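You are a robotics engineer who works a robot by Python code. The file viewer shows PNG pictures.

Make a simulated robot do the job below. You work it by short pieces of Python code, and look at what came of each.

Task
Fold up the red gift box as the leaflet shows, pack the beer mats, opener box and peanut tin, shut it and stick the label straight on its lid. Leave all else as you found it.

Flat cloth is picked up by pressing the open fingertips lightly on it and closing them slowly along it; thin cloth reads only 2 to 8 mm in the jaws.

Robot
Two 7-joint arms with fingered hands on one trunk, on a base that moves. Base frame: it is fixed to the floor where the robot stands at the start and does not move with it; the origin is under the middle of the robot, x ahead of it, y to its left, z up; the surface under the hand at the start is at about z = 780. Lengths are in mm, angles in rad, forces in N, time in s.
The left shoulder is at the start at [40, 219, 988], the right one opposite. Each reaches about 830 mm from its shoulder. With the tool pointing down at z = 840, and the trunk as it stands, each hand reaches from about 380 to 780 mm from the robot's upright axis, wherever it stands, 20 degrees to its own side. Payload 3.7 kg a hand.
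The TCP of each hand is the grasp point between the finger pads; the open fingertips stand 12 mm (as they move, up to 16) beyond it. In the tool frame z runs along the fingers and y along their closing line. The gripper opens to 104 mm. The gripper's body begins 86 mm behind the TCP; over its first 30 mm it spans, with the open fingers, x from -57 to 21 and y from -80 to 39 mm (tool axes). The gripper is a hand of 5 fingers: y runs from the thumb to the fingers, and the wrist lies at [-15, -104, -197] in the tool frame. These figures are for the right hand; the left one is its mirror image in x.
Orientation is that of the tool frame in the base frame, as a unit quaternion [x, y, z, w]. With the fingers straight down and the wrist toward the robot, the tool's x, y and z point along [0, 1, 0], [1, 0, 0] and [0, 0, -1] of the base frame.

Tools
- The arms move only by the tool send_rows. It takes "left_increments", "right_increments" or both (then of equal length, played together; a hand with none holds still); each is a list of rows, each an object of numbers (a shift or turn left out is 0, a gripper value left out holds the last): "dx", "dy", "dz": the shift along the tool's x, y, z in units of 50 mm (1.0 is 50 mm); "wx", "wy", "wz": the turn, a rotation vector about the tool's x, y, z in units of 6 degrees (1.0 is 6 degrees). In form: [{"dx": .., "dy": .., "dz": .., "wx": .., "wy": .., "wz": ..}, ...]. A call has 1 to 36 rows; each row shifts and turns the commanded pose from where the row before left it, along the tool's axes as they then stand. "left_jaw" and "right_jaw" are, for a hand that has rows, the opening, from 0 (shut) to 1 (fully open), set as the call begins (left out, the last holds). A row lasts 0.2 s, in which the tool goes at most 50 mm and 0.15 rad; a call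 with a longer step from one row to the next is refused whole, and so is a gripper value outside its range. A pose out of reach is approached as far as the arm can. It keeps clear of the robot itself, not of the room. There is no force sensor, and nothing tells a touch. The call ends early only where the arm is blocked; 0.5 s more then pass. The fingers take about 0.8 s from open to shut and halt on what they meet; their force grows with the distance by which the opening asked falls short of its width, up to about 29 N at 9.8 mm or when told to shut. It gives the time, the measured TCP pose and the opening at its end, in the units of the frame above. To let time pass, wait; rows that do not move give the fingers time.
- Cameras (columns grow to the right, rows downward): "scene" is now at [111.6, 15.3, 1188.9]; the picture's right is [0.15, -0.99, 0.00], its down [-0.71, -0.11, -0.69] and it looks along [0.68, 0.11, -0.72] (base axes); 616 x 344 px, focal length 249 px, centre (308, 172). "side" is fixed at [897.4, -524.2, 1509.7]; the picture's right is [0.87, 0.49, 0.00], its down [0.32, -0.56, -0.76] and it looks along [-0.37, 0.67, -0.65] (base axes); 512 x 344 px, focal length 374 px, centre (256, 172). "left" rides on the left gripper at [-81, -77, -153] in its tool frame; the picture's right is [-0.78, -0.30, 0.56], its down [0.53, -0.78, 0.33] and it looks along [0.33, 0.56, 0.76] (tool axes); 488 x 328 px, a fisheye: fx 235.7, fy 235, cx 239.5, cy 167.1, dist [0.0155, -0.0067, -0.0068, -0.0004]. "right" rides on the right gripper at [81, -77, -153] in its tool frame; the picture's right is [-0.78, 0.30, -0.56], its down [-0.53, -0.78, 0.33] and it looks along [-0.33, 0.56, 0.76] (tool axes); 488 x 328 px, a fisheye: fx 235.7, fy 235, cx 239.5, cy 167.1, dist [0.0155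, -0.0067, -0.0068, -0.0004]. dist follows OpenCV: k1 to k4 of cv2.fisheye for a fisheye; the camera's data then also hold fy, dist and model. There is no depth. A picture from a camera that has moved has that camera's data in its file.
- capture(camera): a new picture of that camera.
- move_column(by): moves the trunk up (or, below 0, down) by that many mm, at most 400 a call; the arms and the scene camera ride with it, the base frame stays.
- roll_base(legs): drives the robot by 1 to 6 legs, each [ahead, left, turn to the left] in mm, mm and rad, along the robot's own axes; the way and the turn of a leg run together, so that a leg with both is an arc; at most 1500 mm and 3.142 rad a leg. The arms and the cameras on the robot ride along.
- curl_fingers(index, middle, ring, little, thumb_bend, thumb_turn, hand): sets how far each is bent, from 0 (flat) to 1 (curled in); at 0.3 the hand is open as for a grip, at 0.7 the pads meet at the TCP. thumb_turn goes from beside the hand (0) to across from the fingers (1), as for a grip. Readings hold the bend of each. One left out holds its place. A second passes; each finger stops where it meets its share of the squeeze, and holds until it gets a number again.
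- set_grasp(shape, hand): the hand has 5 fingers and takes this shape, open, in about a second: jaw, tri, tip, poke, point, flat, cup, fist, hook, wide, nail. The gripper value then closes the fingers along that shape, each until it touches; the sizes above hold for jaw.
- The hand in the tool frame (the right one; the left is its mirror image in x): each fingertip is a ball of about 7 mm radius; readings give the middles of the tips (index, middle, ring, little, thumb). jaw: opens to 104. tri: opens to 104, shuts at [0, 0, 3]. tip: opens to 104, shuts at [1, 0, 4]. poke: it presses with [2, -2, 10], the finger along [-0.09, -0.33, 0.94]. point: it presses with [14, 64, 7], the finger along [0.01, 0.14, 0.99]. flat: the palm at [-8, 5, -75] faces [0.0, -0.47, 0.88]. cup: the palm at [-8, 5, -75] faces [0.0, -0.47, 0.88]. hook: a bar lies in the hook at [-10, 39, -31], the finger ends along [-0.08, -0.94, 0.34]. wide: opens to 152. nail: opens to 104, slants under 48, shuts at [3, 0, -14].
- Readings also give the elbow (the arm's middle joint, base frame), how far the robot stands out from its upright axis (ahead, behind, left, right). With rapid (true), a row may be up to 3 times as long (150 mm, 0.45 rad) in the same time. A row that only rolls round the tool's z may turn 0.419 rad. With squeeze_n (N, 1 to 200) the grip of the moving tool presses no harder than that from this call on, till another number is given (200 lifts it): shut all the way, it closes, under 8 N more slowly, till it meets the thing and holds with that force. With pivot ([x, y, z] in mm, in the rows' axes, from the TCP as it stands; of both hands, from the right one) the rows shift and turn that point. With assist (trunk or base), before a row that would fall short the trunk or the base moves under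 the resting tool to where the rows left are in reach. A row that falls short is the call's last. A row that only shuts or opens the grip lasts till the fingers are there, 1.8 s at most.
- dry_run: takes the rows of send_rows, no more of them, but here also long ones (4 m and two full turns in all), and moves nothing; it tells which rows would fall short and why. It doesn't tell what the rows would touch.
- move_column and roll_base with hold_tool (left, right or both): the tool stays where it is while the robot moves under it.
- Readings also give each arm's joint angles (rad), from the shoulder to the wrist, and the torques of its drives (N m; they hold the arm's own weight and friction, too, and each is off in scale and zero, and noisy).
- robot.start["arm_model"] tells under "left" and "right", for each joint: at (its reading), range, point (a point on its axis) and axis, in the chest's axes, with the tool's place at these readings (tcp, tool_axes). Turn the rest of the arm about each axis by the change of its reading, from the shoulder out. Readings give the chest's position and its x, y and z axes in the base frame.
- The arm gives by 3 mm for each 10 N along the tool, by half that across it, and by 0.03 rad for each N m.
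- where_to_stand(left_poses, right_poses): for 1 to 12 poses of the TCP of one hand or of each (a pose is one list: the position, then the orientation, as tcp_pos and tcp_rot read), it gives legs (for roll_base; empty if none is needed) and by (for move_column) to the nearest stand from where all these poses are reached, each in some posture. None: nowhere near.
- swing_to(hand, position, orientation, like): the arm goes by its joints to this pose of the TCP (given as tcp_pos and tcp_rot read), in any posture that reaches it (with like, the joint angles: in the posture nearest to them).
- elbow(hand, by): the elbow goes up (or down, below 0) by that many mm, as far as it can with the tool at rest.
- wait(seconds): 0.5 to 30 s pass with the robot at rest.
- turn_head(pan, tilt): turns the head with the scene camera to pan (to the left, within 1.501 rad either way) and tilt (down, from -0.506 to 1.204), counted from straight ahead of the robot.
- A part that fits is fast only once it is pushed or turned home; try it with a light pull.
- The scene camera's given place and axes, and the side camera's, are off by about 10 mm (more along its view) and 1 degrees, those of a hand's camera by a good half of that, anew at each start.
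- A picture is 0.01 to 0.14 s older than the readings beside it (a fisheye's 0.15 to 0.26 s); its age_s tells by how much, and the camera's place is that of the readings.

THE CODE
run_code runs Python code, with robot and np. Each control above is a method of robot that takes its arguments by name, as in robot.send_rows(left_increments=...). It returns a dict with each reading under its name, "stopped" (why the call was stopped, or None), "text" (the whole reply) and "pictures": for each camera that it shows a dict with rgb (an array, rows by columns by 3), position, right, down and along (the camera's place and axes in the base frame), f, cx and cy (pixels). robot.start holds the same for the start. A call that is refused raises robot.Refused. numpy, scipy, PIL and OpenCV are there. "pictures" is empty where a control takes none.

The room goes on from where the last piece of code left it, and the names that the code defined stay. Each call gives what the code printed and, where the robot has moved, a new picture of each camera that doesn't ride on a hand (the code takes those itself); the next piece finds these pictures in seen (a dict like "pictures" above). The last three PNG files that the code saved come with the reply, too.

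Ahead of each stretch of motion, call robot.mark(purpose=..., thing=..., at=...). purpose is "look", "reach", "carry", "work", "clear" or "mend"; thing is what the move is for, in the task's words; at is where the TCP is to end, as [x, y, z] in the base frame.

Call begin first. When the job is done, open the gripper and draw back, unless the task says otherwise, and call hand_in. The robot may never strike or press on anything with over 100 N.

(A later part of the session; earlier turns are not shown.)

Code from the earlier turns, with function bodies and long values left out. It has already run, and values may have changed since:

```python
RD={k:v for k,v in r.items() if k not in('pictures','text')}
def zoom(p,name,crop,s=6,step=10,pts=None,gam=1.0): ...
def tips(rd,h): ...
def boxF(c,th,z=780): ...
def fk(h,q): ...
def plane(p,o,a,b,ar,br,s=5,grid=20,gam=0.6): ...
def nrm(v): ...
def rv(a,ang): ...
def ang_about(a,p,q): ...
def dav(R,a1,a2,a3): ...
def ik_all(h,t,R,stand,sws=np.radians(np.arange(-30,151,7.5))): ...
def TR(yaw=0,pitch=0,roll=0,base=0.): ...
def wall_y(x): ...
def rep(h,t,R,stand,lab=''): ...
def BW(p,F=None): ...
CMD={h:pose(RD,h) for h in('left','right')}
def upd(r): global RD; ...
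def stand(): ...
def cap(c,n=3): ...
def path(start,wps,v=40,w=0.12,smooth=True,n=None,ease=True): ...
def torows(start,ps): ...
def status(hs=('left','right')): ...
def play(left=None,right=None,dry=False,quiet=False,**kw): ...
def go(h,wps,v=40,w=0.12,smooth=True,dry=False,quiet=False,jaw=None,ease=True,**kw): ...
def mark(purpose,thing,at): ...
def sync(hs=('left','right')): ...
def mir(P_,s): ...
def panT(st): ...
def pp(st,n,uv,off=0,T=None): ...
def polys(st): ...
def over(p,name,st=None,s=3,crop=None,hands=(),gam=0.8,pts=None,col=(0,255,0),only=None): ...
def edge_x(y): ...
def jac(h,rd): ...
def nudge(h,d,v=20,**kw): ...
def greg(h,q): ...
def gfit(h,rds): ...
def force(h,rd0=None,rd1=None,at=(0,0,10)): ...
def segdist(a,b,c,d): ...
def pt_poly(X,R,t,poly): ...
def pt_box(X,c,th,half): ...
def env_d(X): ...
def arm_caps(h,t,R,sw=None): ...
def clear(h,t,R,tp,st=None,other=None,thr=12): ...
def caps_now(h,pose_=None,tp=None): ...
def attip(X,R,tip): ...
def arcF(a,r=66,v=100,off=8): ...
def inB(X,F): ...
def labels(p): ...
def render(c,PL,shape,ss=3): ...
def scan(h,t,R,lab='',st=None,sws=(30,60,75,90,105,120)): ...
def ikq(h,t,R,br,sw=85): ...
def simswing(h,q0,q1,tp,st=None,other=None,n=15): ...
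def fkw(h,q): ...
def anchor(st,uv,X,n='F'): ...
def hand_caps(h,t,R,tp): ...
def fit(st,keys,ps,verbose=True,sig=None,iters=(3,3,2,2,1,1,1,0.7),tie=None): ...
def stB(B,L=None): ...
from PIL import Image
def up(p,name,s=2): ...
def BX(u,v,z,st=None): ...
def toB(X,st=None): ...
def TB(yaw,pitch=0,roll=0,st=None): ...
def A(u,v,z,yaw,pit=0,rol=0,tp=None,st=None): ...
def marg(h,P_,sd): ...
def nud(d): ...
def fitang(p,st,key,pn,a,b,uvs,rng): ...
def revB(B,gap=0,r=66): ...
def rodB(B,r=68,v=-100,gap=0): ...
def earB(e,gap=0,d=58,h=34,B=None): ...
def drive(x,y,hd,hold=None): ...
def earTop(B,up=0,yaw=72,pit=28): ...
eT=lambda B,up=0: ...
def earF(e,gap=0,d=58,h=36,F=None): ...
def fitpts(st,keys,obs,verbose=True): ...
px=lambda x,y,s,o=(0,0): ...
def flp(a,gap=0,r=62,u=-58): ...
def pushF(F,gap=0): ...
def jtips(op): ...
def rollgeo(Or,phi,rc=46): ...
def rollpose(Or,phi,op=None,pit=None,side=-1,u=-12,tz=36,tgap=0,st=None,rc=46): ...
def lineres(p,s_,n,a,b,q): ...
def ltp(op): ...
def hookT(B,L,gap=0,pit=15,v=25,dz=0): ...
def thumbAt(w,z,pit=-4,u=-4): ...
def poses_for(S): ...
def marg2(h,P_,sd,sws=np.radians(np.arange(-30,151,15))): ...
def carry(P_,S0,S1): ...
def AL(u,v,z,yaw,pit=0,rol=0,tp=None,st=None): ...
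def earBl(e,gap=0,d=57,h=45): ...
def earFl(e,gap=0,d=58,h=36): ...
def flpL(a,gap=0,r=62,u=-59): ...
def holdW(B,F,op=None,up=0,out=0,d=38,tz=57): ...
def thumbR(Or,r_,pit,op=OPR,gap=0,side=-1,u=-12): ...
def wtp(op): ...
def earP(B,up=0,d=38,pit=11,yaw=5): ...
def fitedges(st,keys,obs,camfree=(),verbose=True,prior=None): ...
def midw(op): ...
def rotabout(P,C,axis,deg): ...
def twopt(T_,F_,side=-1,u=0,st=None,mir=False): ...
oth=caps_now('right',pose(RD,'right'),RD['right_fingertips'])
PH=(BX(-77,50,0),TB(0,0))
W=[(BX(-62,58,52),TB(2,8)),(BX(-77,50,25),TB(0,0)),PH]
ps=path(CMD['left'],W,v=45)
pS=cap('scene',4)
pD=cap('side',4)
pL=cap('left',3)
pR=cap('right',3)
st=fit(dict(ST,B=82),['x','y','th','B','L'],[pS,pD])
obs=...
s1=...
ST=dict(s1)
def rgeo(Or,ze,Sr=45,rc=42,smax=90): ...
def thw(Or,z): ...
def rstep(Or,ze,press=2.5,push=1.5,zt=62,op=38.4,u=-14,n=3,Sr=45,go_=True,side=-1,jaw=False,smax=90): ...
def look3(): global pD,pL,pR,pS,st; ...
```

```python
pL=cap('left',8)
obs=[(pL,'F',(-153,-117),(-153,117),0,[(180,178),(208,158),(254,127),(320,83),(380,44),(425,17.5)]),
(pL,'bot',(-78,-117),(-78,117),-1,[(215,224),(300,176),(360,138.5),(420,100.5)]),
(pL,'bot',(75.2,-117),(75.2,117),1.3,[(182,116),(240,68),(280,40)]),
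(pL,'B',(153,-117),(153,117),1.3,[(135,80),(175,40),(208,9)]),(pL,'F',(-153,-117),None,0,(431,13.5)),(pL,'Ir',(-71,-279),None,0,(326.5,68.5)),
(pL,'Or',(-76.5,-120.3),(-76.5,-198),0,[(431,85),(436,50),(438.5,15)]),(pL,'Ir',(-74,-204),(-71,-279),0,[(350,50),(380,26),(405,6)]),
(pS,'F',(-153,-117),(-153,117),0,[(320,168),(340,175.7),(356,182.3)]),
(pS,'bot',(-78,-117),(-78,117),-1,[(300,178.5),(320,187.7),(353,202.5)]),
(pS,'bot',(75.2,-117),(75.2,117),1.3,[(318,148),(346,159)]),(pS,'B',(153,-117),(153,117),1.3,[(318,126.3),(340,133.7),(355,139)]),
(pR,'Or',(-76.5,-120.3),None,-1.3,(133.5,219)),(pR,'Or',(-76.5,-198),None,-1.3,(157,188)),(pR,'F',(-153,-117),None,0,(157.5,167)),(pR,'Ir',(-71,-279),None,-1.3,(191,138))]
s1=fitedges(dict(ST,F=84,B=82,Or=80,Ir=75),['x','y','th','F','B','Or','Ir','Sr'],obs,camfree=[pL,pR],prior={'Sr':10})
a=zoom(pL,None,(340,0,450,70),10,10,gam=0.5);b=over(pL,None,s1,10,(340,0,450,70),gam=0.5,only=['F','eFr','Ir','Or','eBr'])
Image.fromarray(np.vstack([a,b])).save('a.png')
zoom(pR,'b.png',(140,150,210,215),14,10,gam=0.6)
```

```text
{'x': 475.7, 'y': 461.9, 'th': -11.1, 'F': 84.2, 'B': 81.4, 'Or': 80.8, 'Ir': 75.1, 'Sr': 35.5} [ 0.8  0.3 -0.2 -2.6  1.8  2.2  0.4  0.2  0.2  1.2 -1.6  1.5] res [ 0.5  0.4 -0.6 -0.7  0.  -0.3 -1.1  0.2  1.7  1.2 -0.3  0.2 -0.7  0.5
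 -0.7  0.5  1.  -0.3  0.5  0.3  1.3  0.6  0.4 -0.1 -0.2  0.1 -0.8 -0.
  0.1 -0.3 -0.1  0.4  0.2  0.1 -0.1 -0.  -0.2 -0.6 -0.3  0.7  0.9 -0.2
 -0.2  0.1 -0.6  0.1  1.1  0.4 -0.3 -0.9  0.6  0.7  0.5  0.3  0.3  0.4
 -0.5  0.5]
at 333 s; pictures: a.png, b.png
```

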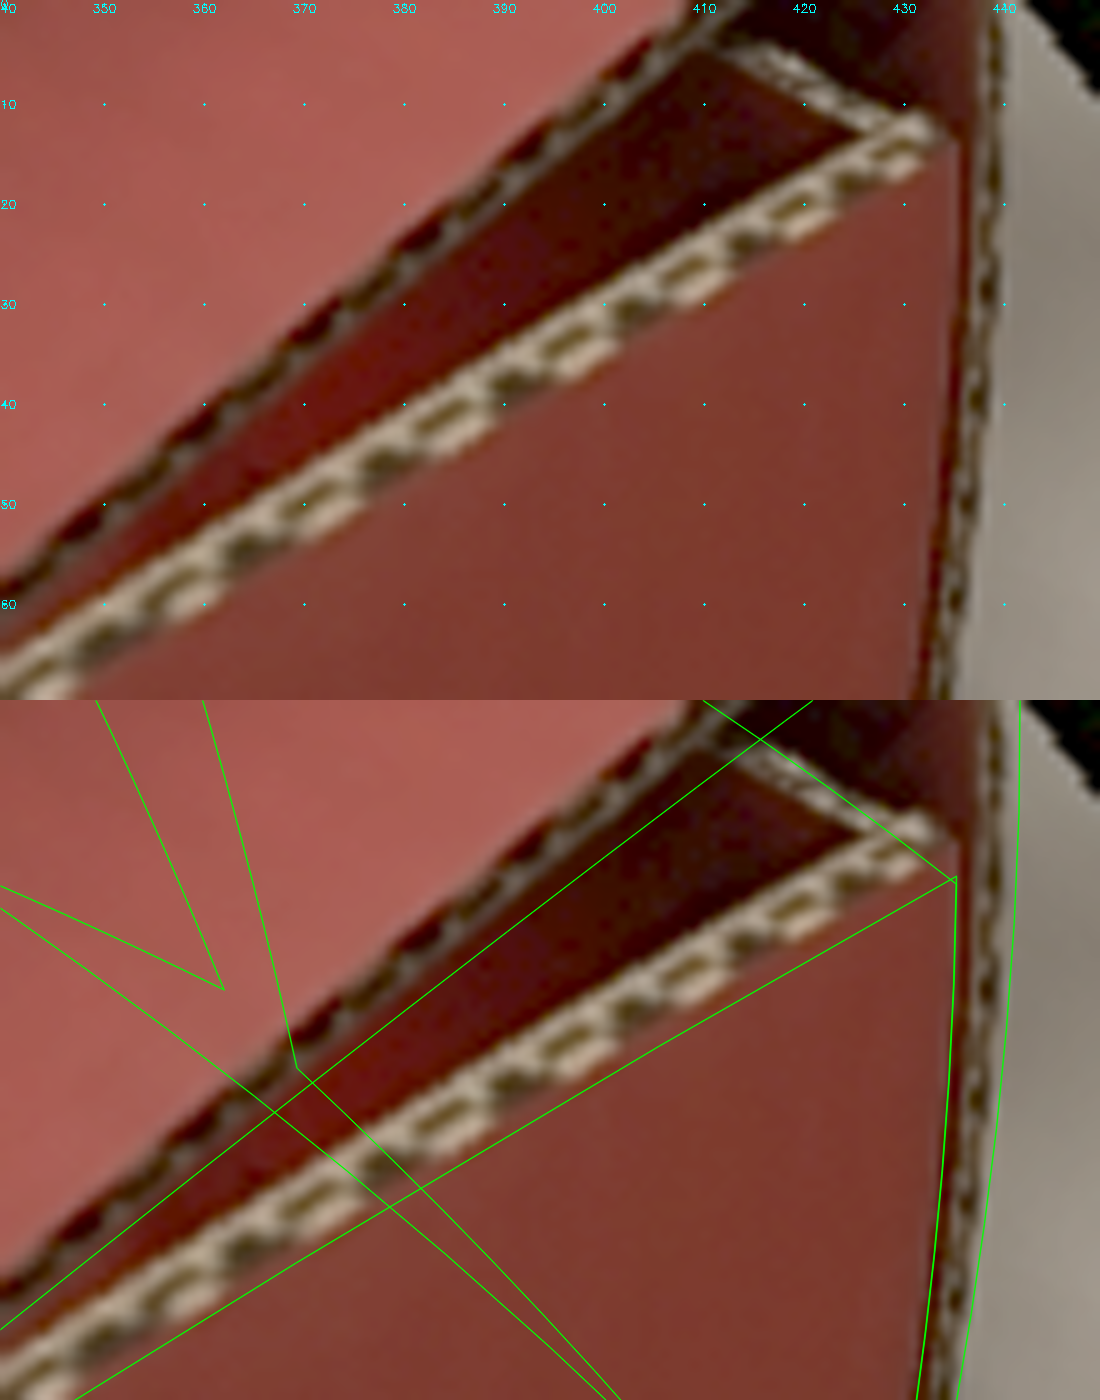

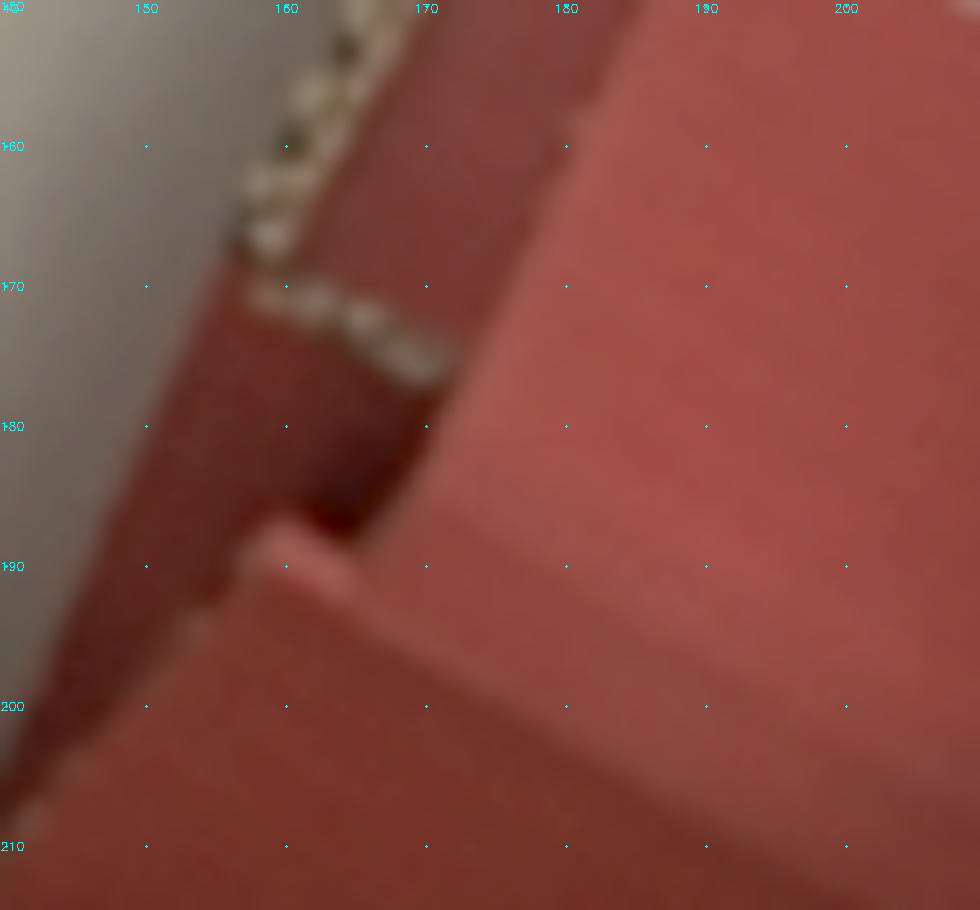

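```python
ST=dict(s1,x=475.3,y=461.3,th=-10.8);ub=panT(ST)['bot'][0][:,0];vb=panT(ST)['bot'][0][:,1]
def rmove(T_,F_,u=-14,n=3,jaw=None,side=-1,**kw):
    P,o_,p_=twopt(T_,F_,side,u);h='right' if side<0 else 'left'
    play(**{h:path(CMD[h],[P],n=n)},quiet=True,**({h+'_jaw':o_/104} if jaw else {}),**kw)
    print('cmd',T_,F_,'op',round(o_),'pit',round(p_),'| w',RD[h+'_width'],'FR',force('right'),'FL',force('left'),toB(tips(RD,h))[[1,4]].tolist())
mark('work','right side wall of the gift box',twopt((124,64),(73.5,80.5),u=-14)[0][0])
rmove((133,64),(82.5,80.5));rmove((125,64),(74.5,80.5))
look3()
```

```text
cmd (133, 64) (82.5, 80.5) op 38 pit 18 | w 38.8 FR [-0.  -1.   4.4] FL [ 1.6  0.5 16. ] [[-1.5, -86.0, 81.0], [-11.9, -137.7, 64.9]]
cmd (125, 64) (74.5, 80.5) op 38 pit 18 | w 40.6 FR [-1.2 -3.8  1.7] FL [ 3.1  0.6 16.6] [[-0.9, -75.4, 77.9], [-12.1, -128.7, 61.9]]
{'x': 475.1, 'y': 462.5, 'th': -10.5, 'B': 83.7, 'L': -3.8}
at 335 s; pictures: scene, side, a.png, b.png, c.png
```

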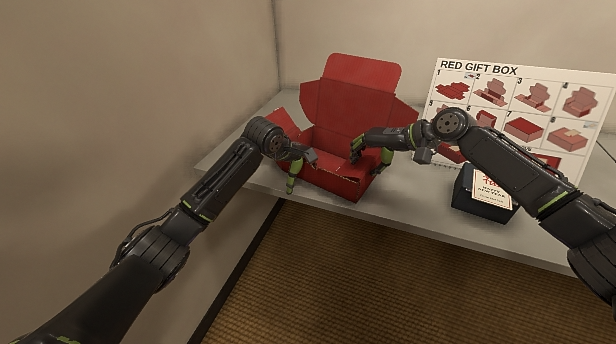

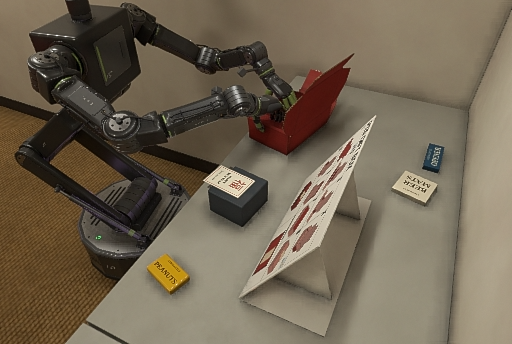

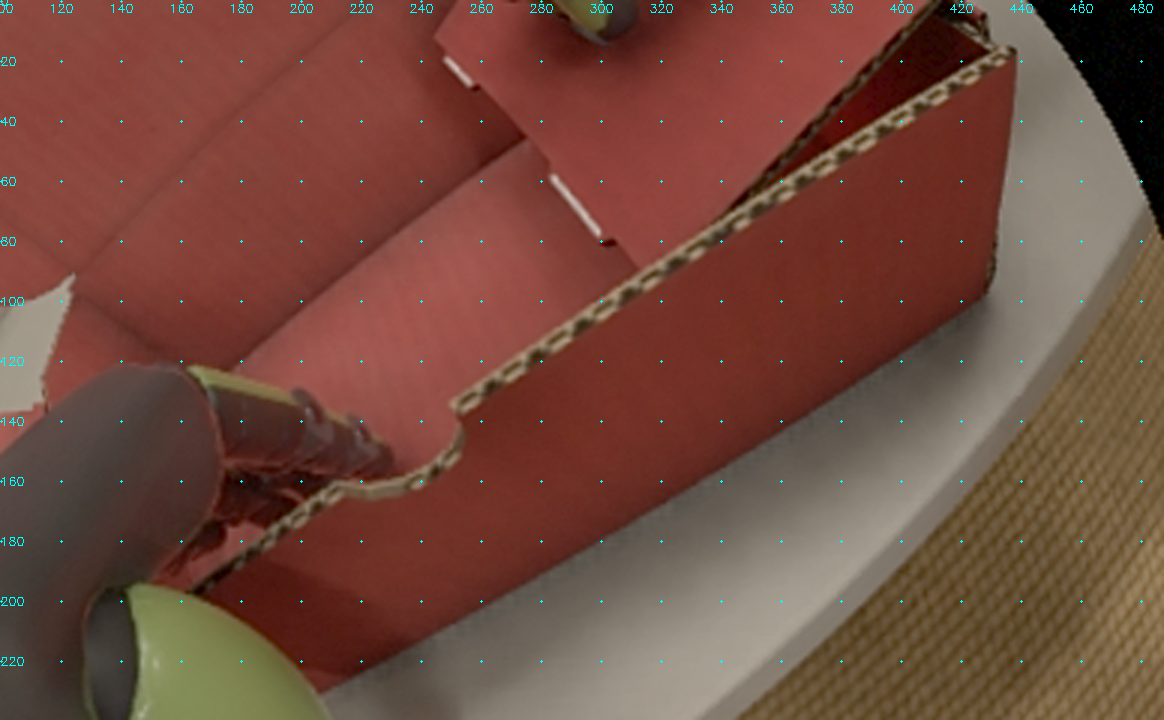

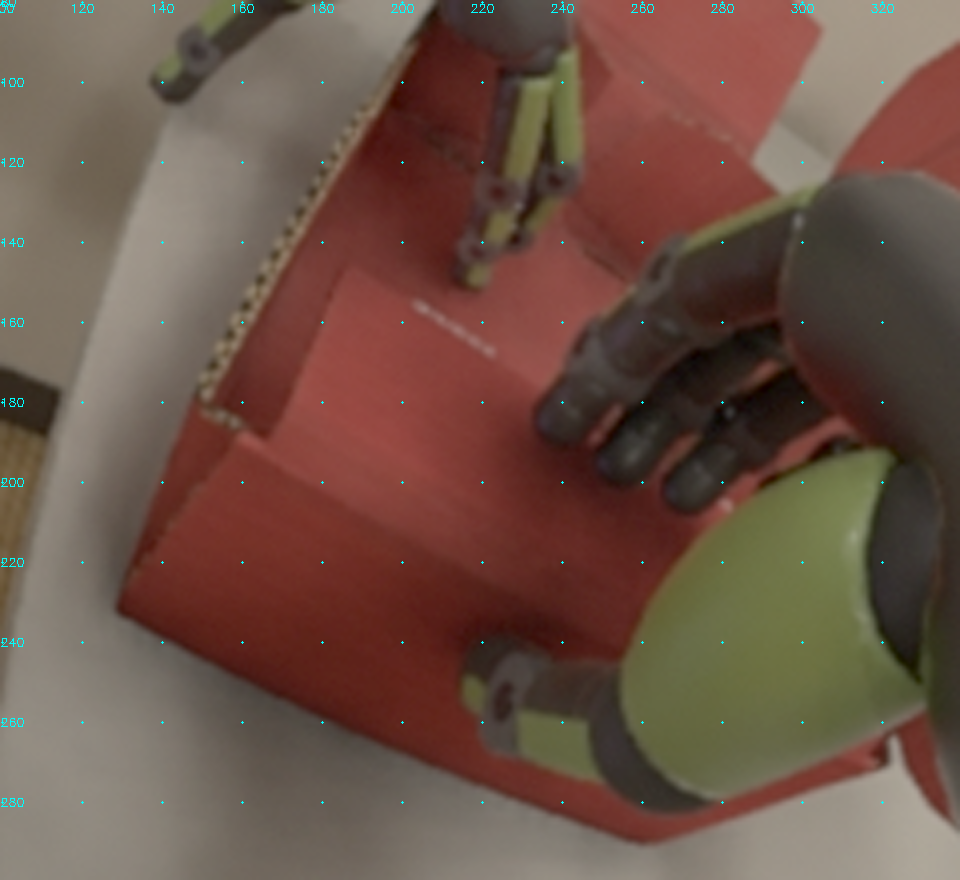

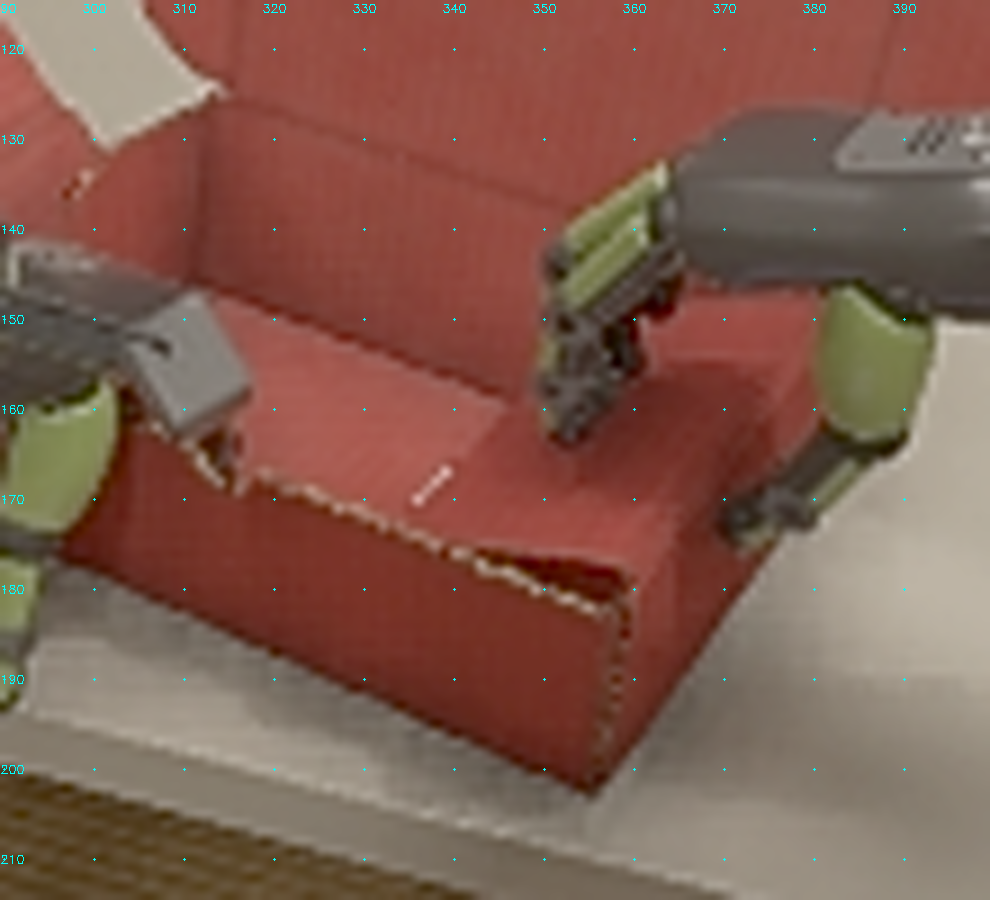

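```python
def fpt(s,rc=42,H2=(116.3,82.5)):
    s=np.radians(s);return tuple(np.round(np.array(H2)+rc*np.array([-np.cos(s),-np.sin(s)])+8.5*np.array([-np.sin(s),np.cos(s)]),1))
mark('work','right inner side wall of the gift box',twopt((126,42),fpt(62),u=-14)[0][0])
for s_,T_ in((33,(125,54)),(46,(125.5,47)),(58,(126,43))):
    rmove(T_,fpt(s_),n=2,jaw=True)
    op_=twopt(T_,fpt(s_))[1]
    if RD['right_width']>op_+6 or np.linalg.norm(force('right'))>11: break
look3()
```

```text
cmd (125, 54) (np.float64(76.4), np.float64(66.8)) op 35 pit 15 | w 35.3 FR [-1.1 -8.8  8.9] FL [ 3.7  1.5 15.3] [[-0.8, -83.8, 69.8], [-12.3, -127.7, 58.0]]
{'x': 475.9, 'y': 462.6, 'th': -10.4, 'B': 84.0, 'L': -4.1}
at 336 s; pictures: scene, side, a.png, b.png, c.png
```

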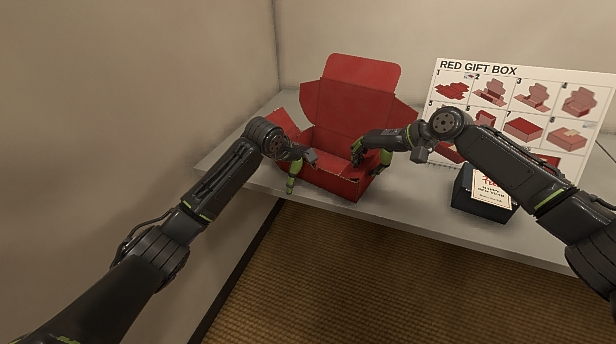

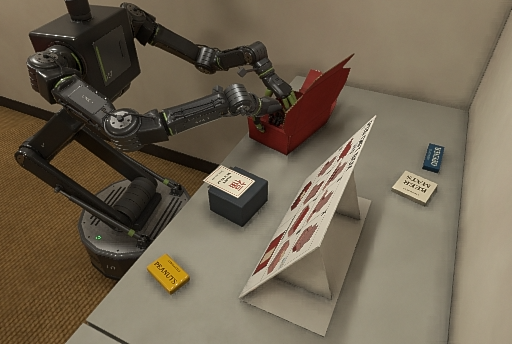

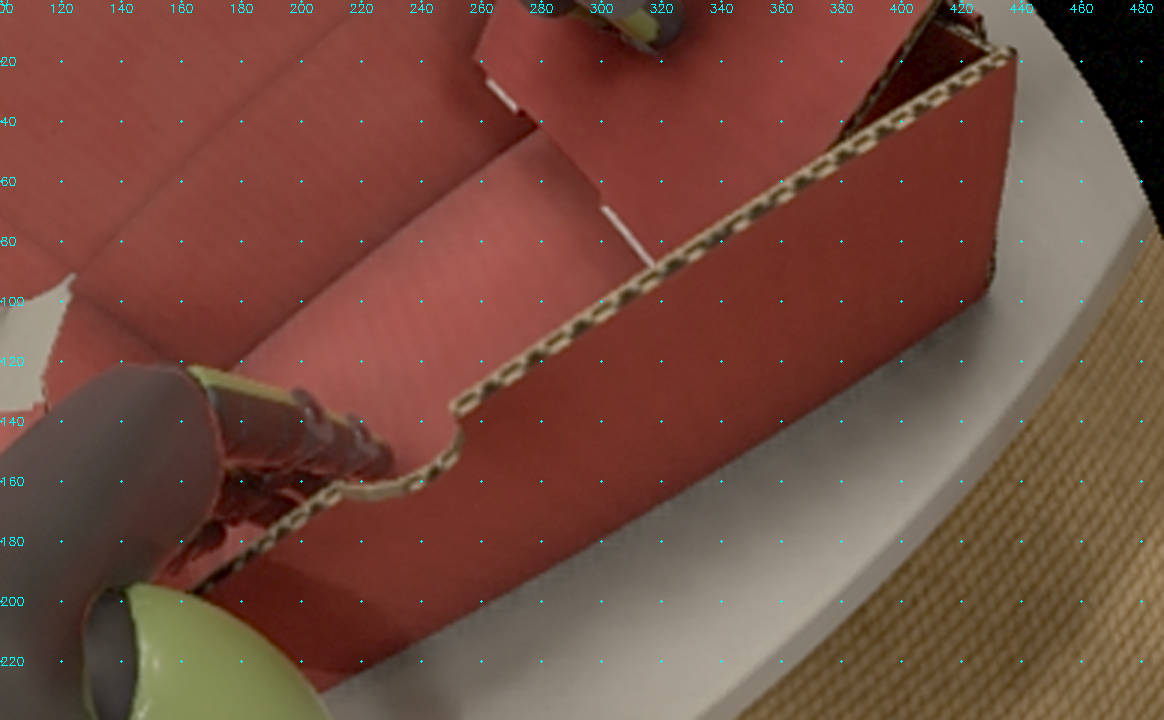

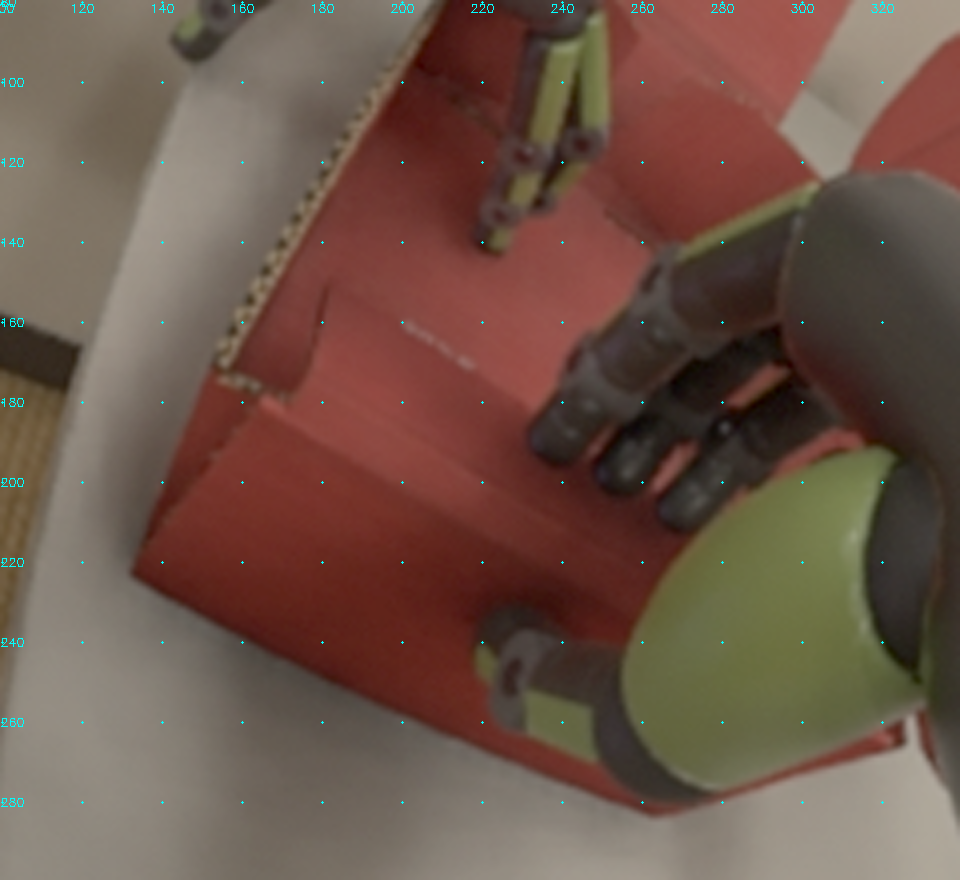

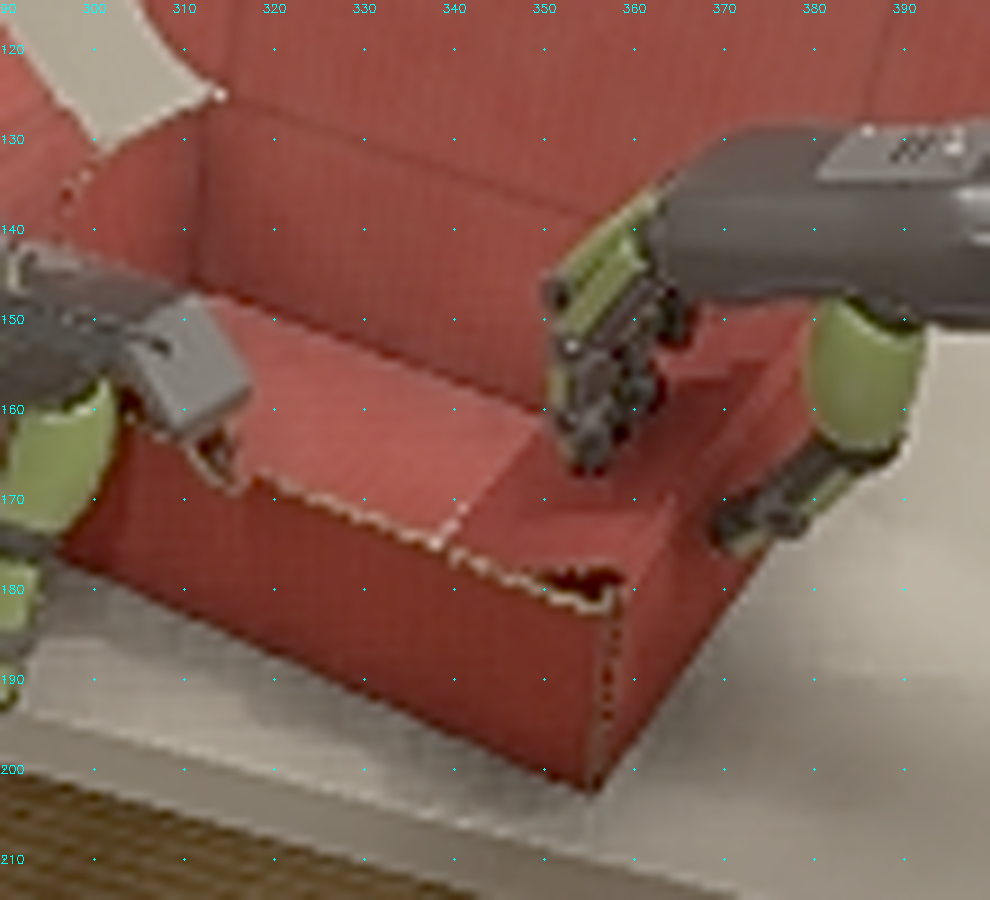

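```python
for s_,T_ in((45,(128.5,50)),(56,(128.5,45))):
    rmove(T_,fpt(s_,40),n=2,jaw=True)
    op_=twopt(T_,fpt(s_,40))[1]
    if RD['right_width']>op_+6 or np.linalg.norm(force('right'))>14: break
look3()
```

```text
cmd (128.5, 50) (np.float64(82.0), np.float64(60.2)) op 33 pit 12 | w 34.6 FR [-1.1 -5.2  5.4] FL [ 4.   0.7 15.9] [[-0.4, -84.7, 60.9], [-12.3, -128.4, 52.0]]
cmd (128.5, 45) (np.float64(86.9), np.float64(54.1)) op 28 pit 12 | w 28.1 FR [-2.  -9.1  7.4] FL [ 4.8  1.9 15.9] [[1.0, -94.8, 55.0], [-10.5, -127.6, 50.1]]
{'x': 475.1, 'y': 462.8, 'th': -10.4, 'B': 83.8, 'L': -4.0}
at 338 s; pictures: scene, side, a.png, b.png, c.png
```

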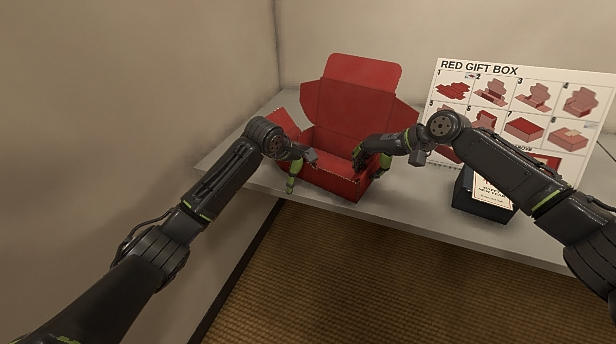

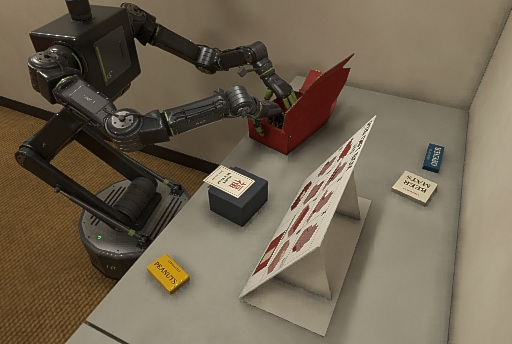

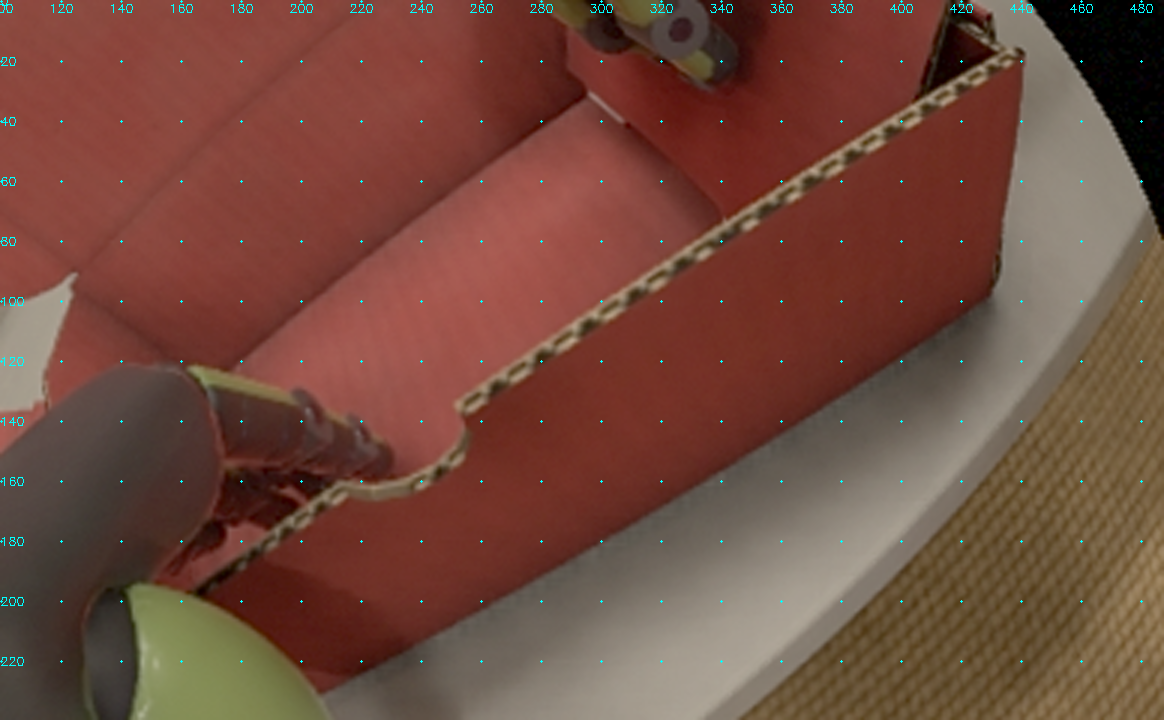

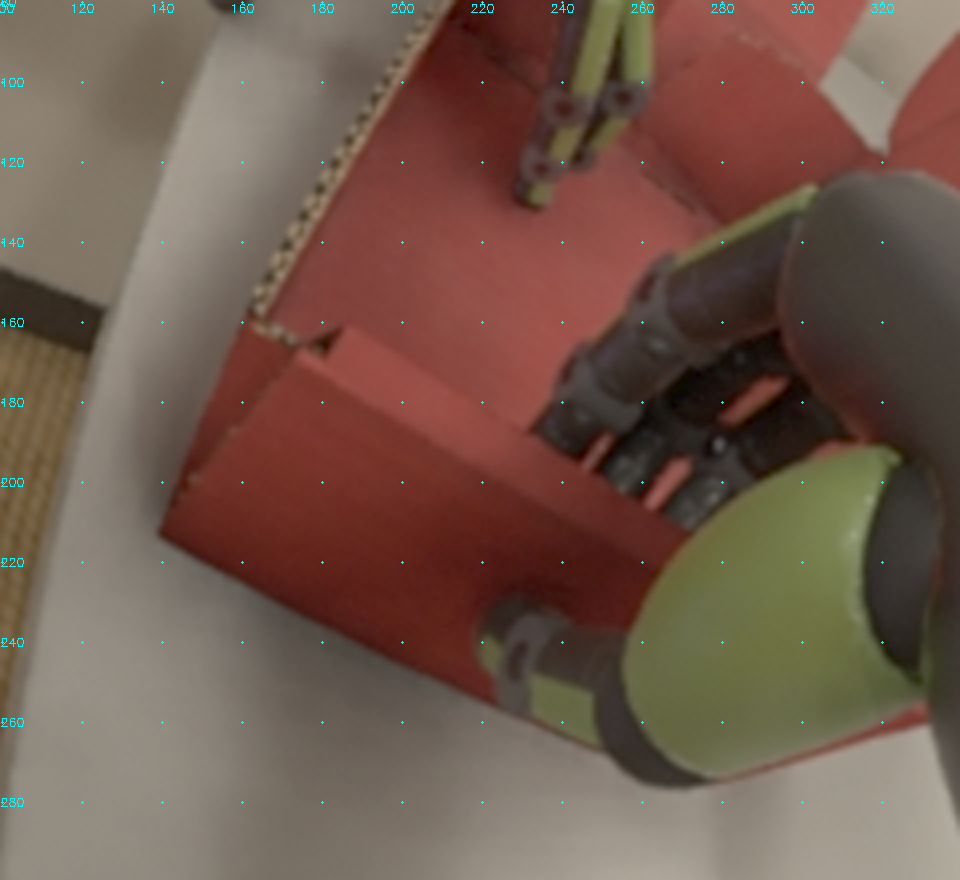

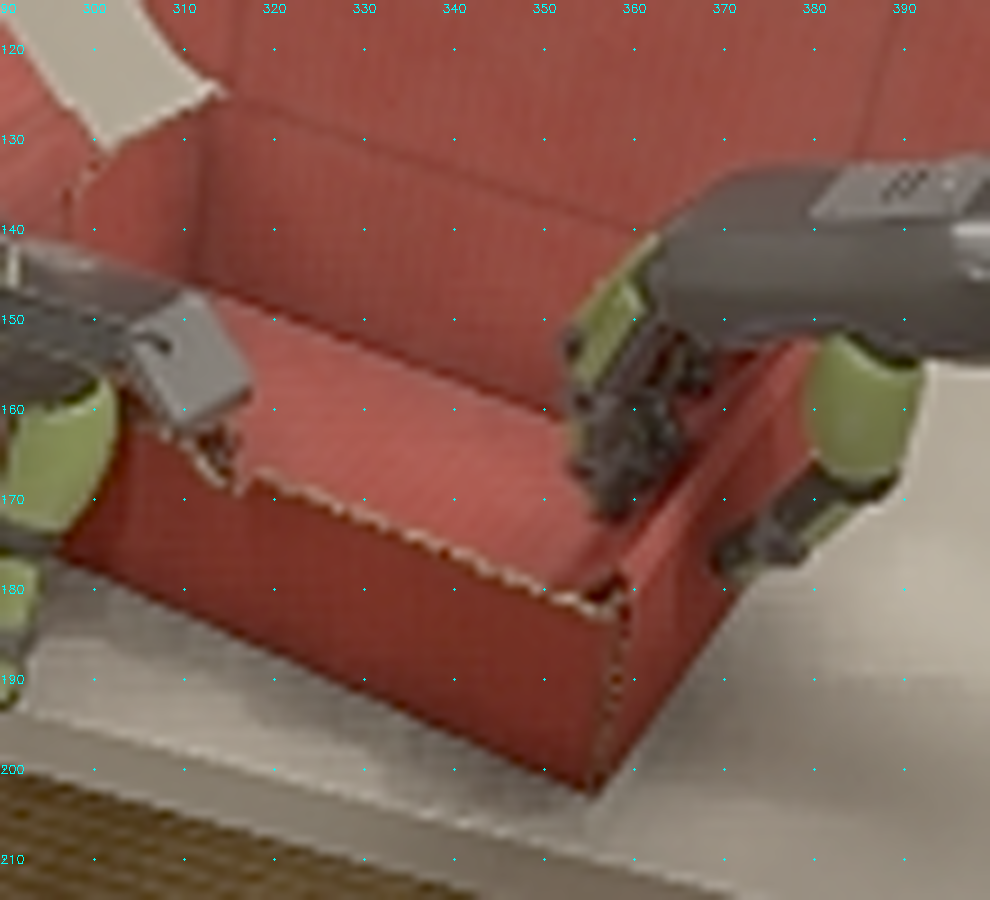

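```python
mark('work','right inner side wall of the gift box',CMD['right'][0]-vb*4+[0,0,3])
play(right=path(CMD['right'],[(CMD['right'][0]-vb*4+[0,0,3],CMD['right'][1])],n=2),quiet=True)
print(RD['right_width'],force('right'),force('left'),toB(tips(RD,'right')).tolist())
ST=dict(ST,x=475.3,y=461.6,th=-10.7,F=83,B=82,Or=90,Sr=35,Ir=118,eBl=82,eFl=81)
E=pp(ST,'eBl',(151.5,144));RL=TB(1,3);Pl=attip(E+[0,0,7+9],RL,midw(150))
print(toB(E),toB(Pl[0]+wtp(150)@RL.T).tolist());print(clear('left',*Pl,wtp(150),ST));rep('left',*Pl,stand())
if abs(force('right')[1])<4:
    mark('reach','back-left ear of the gift box',Pl[0])
    play(left=path(CMD['left'],[(BX(-74,52,50),TB(0,0)),(BX(-55,75,88),TB(0,1))],n=5),quiet=True)
    play(left=path(CMD['left'],[(Pl[0]+[0,0,10]-ub*5,RL),Pl],n=5),left_jaw=150/152,quiet=True)
    print(RD['left_width'],force('left'),force('right'),toB(tips(RD,'left')).tolist(),toB(tips(RD,'right'))[[1,4]].tolist())
pS=cap('scene',4); pD=cap('side',4); pL=cap('left',3); pR=cap('right',3)
zoom(pL,'a.png',(160,0,488,310),4,20,gam=0.6);zoom(pR,'b.png',(100,40,400,328),4,20,gam=0.6);zoom(pS,'c.png',(270,110,400,215),9,10,gam=0.6)
st=fit(dict(ST),['x','y','th','B','L'],[pS,pD])
```

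```text
26.7 [0.6 1.2 1.4] [ 6.2 -0.  15.8] [[-18.0, -90.0, 54.5], [-1.5, -90.1, 55.0], [14.7, -94.5, 57.6], [31.4, -96.5, 69.1], [-12.6, -132.7, 45.7]]
[ 60.5 120.8  78. ] [[59.5, 103.6, 94.8], [60.8, 120.9, 94.4], [60.8, 137.6, 98.5], [52.9, 154.8, 117.2], [-104.8, 106.8, 87.9]]
f1/eBl:8
           l wristloc [606. 228.   7.] d=567  sw -30..142 best 90 m=0.85 q=[ 1.6  0.4 -1.6  0.9  1.5 -0.9  0. ] wallgap 209..376
149.8 [ 0.2 -0.1  0.2] [0.1 0.3 1.3] [[60.7, 102.2, 95.5], [61.2, 120.1, 94.4], [60.1, 137.6, 98.1], [53.9, 153.6, 119.0], [-102.9, 105.4, 86.6]] [[-1.2, -89.9, 55.3], [-12.6, -130.8, 46.2]]
{'x': 474.2, 'y': 462.5, 'th': -10.2, 'B': 83.6, 'L': -4.2}
at 343 s; pictures: scene, side, a.png, b.png, c.png
```

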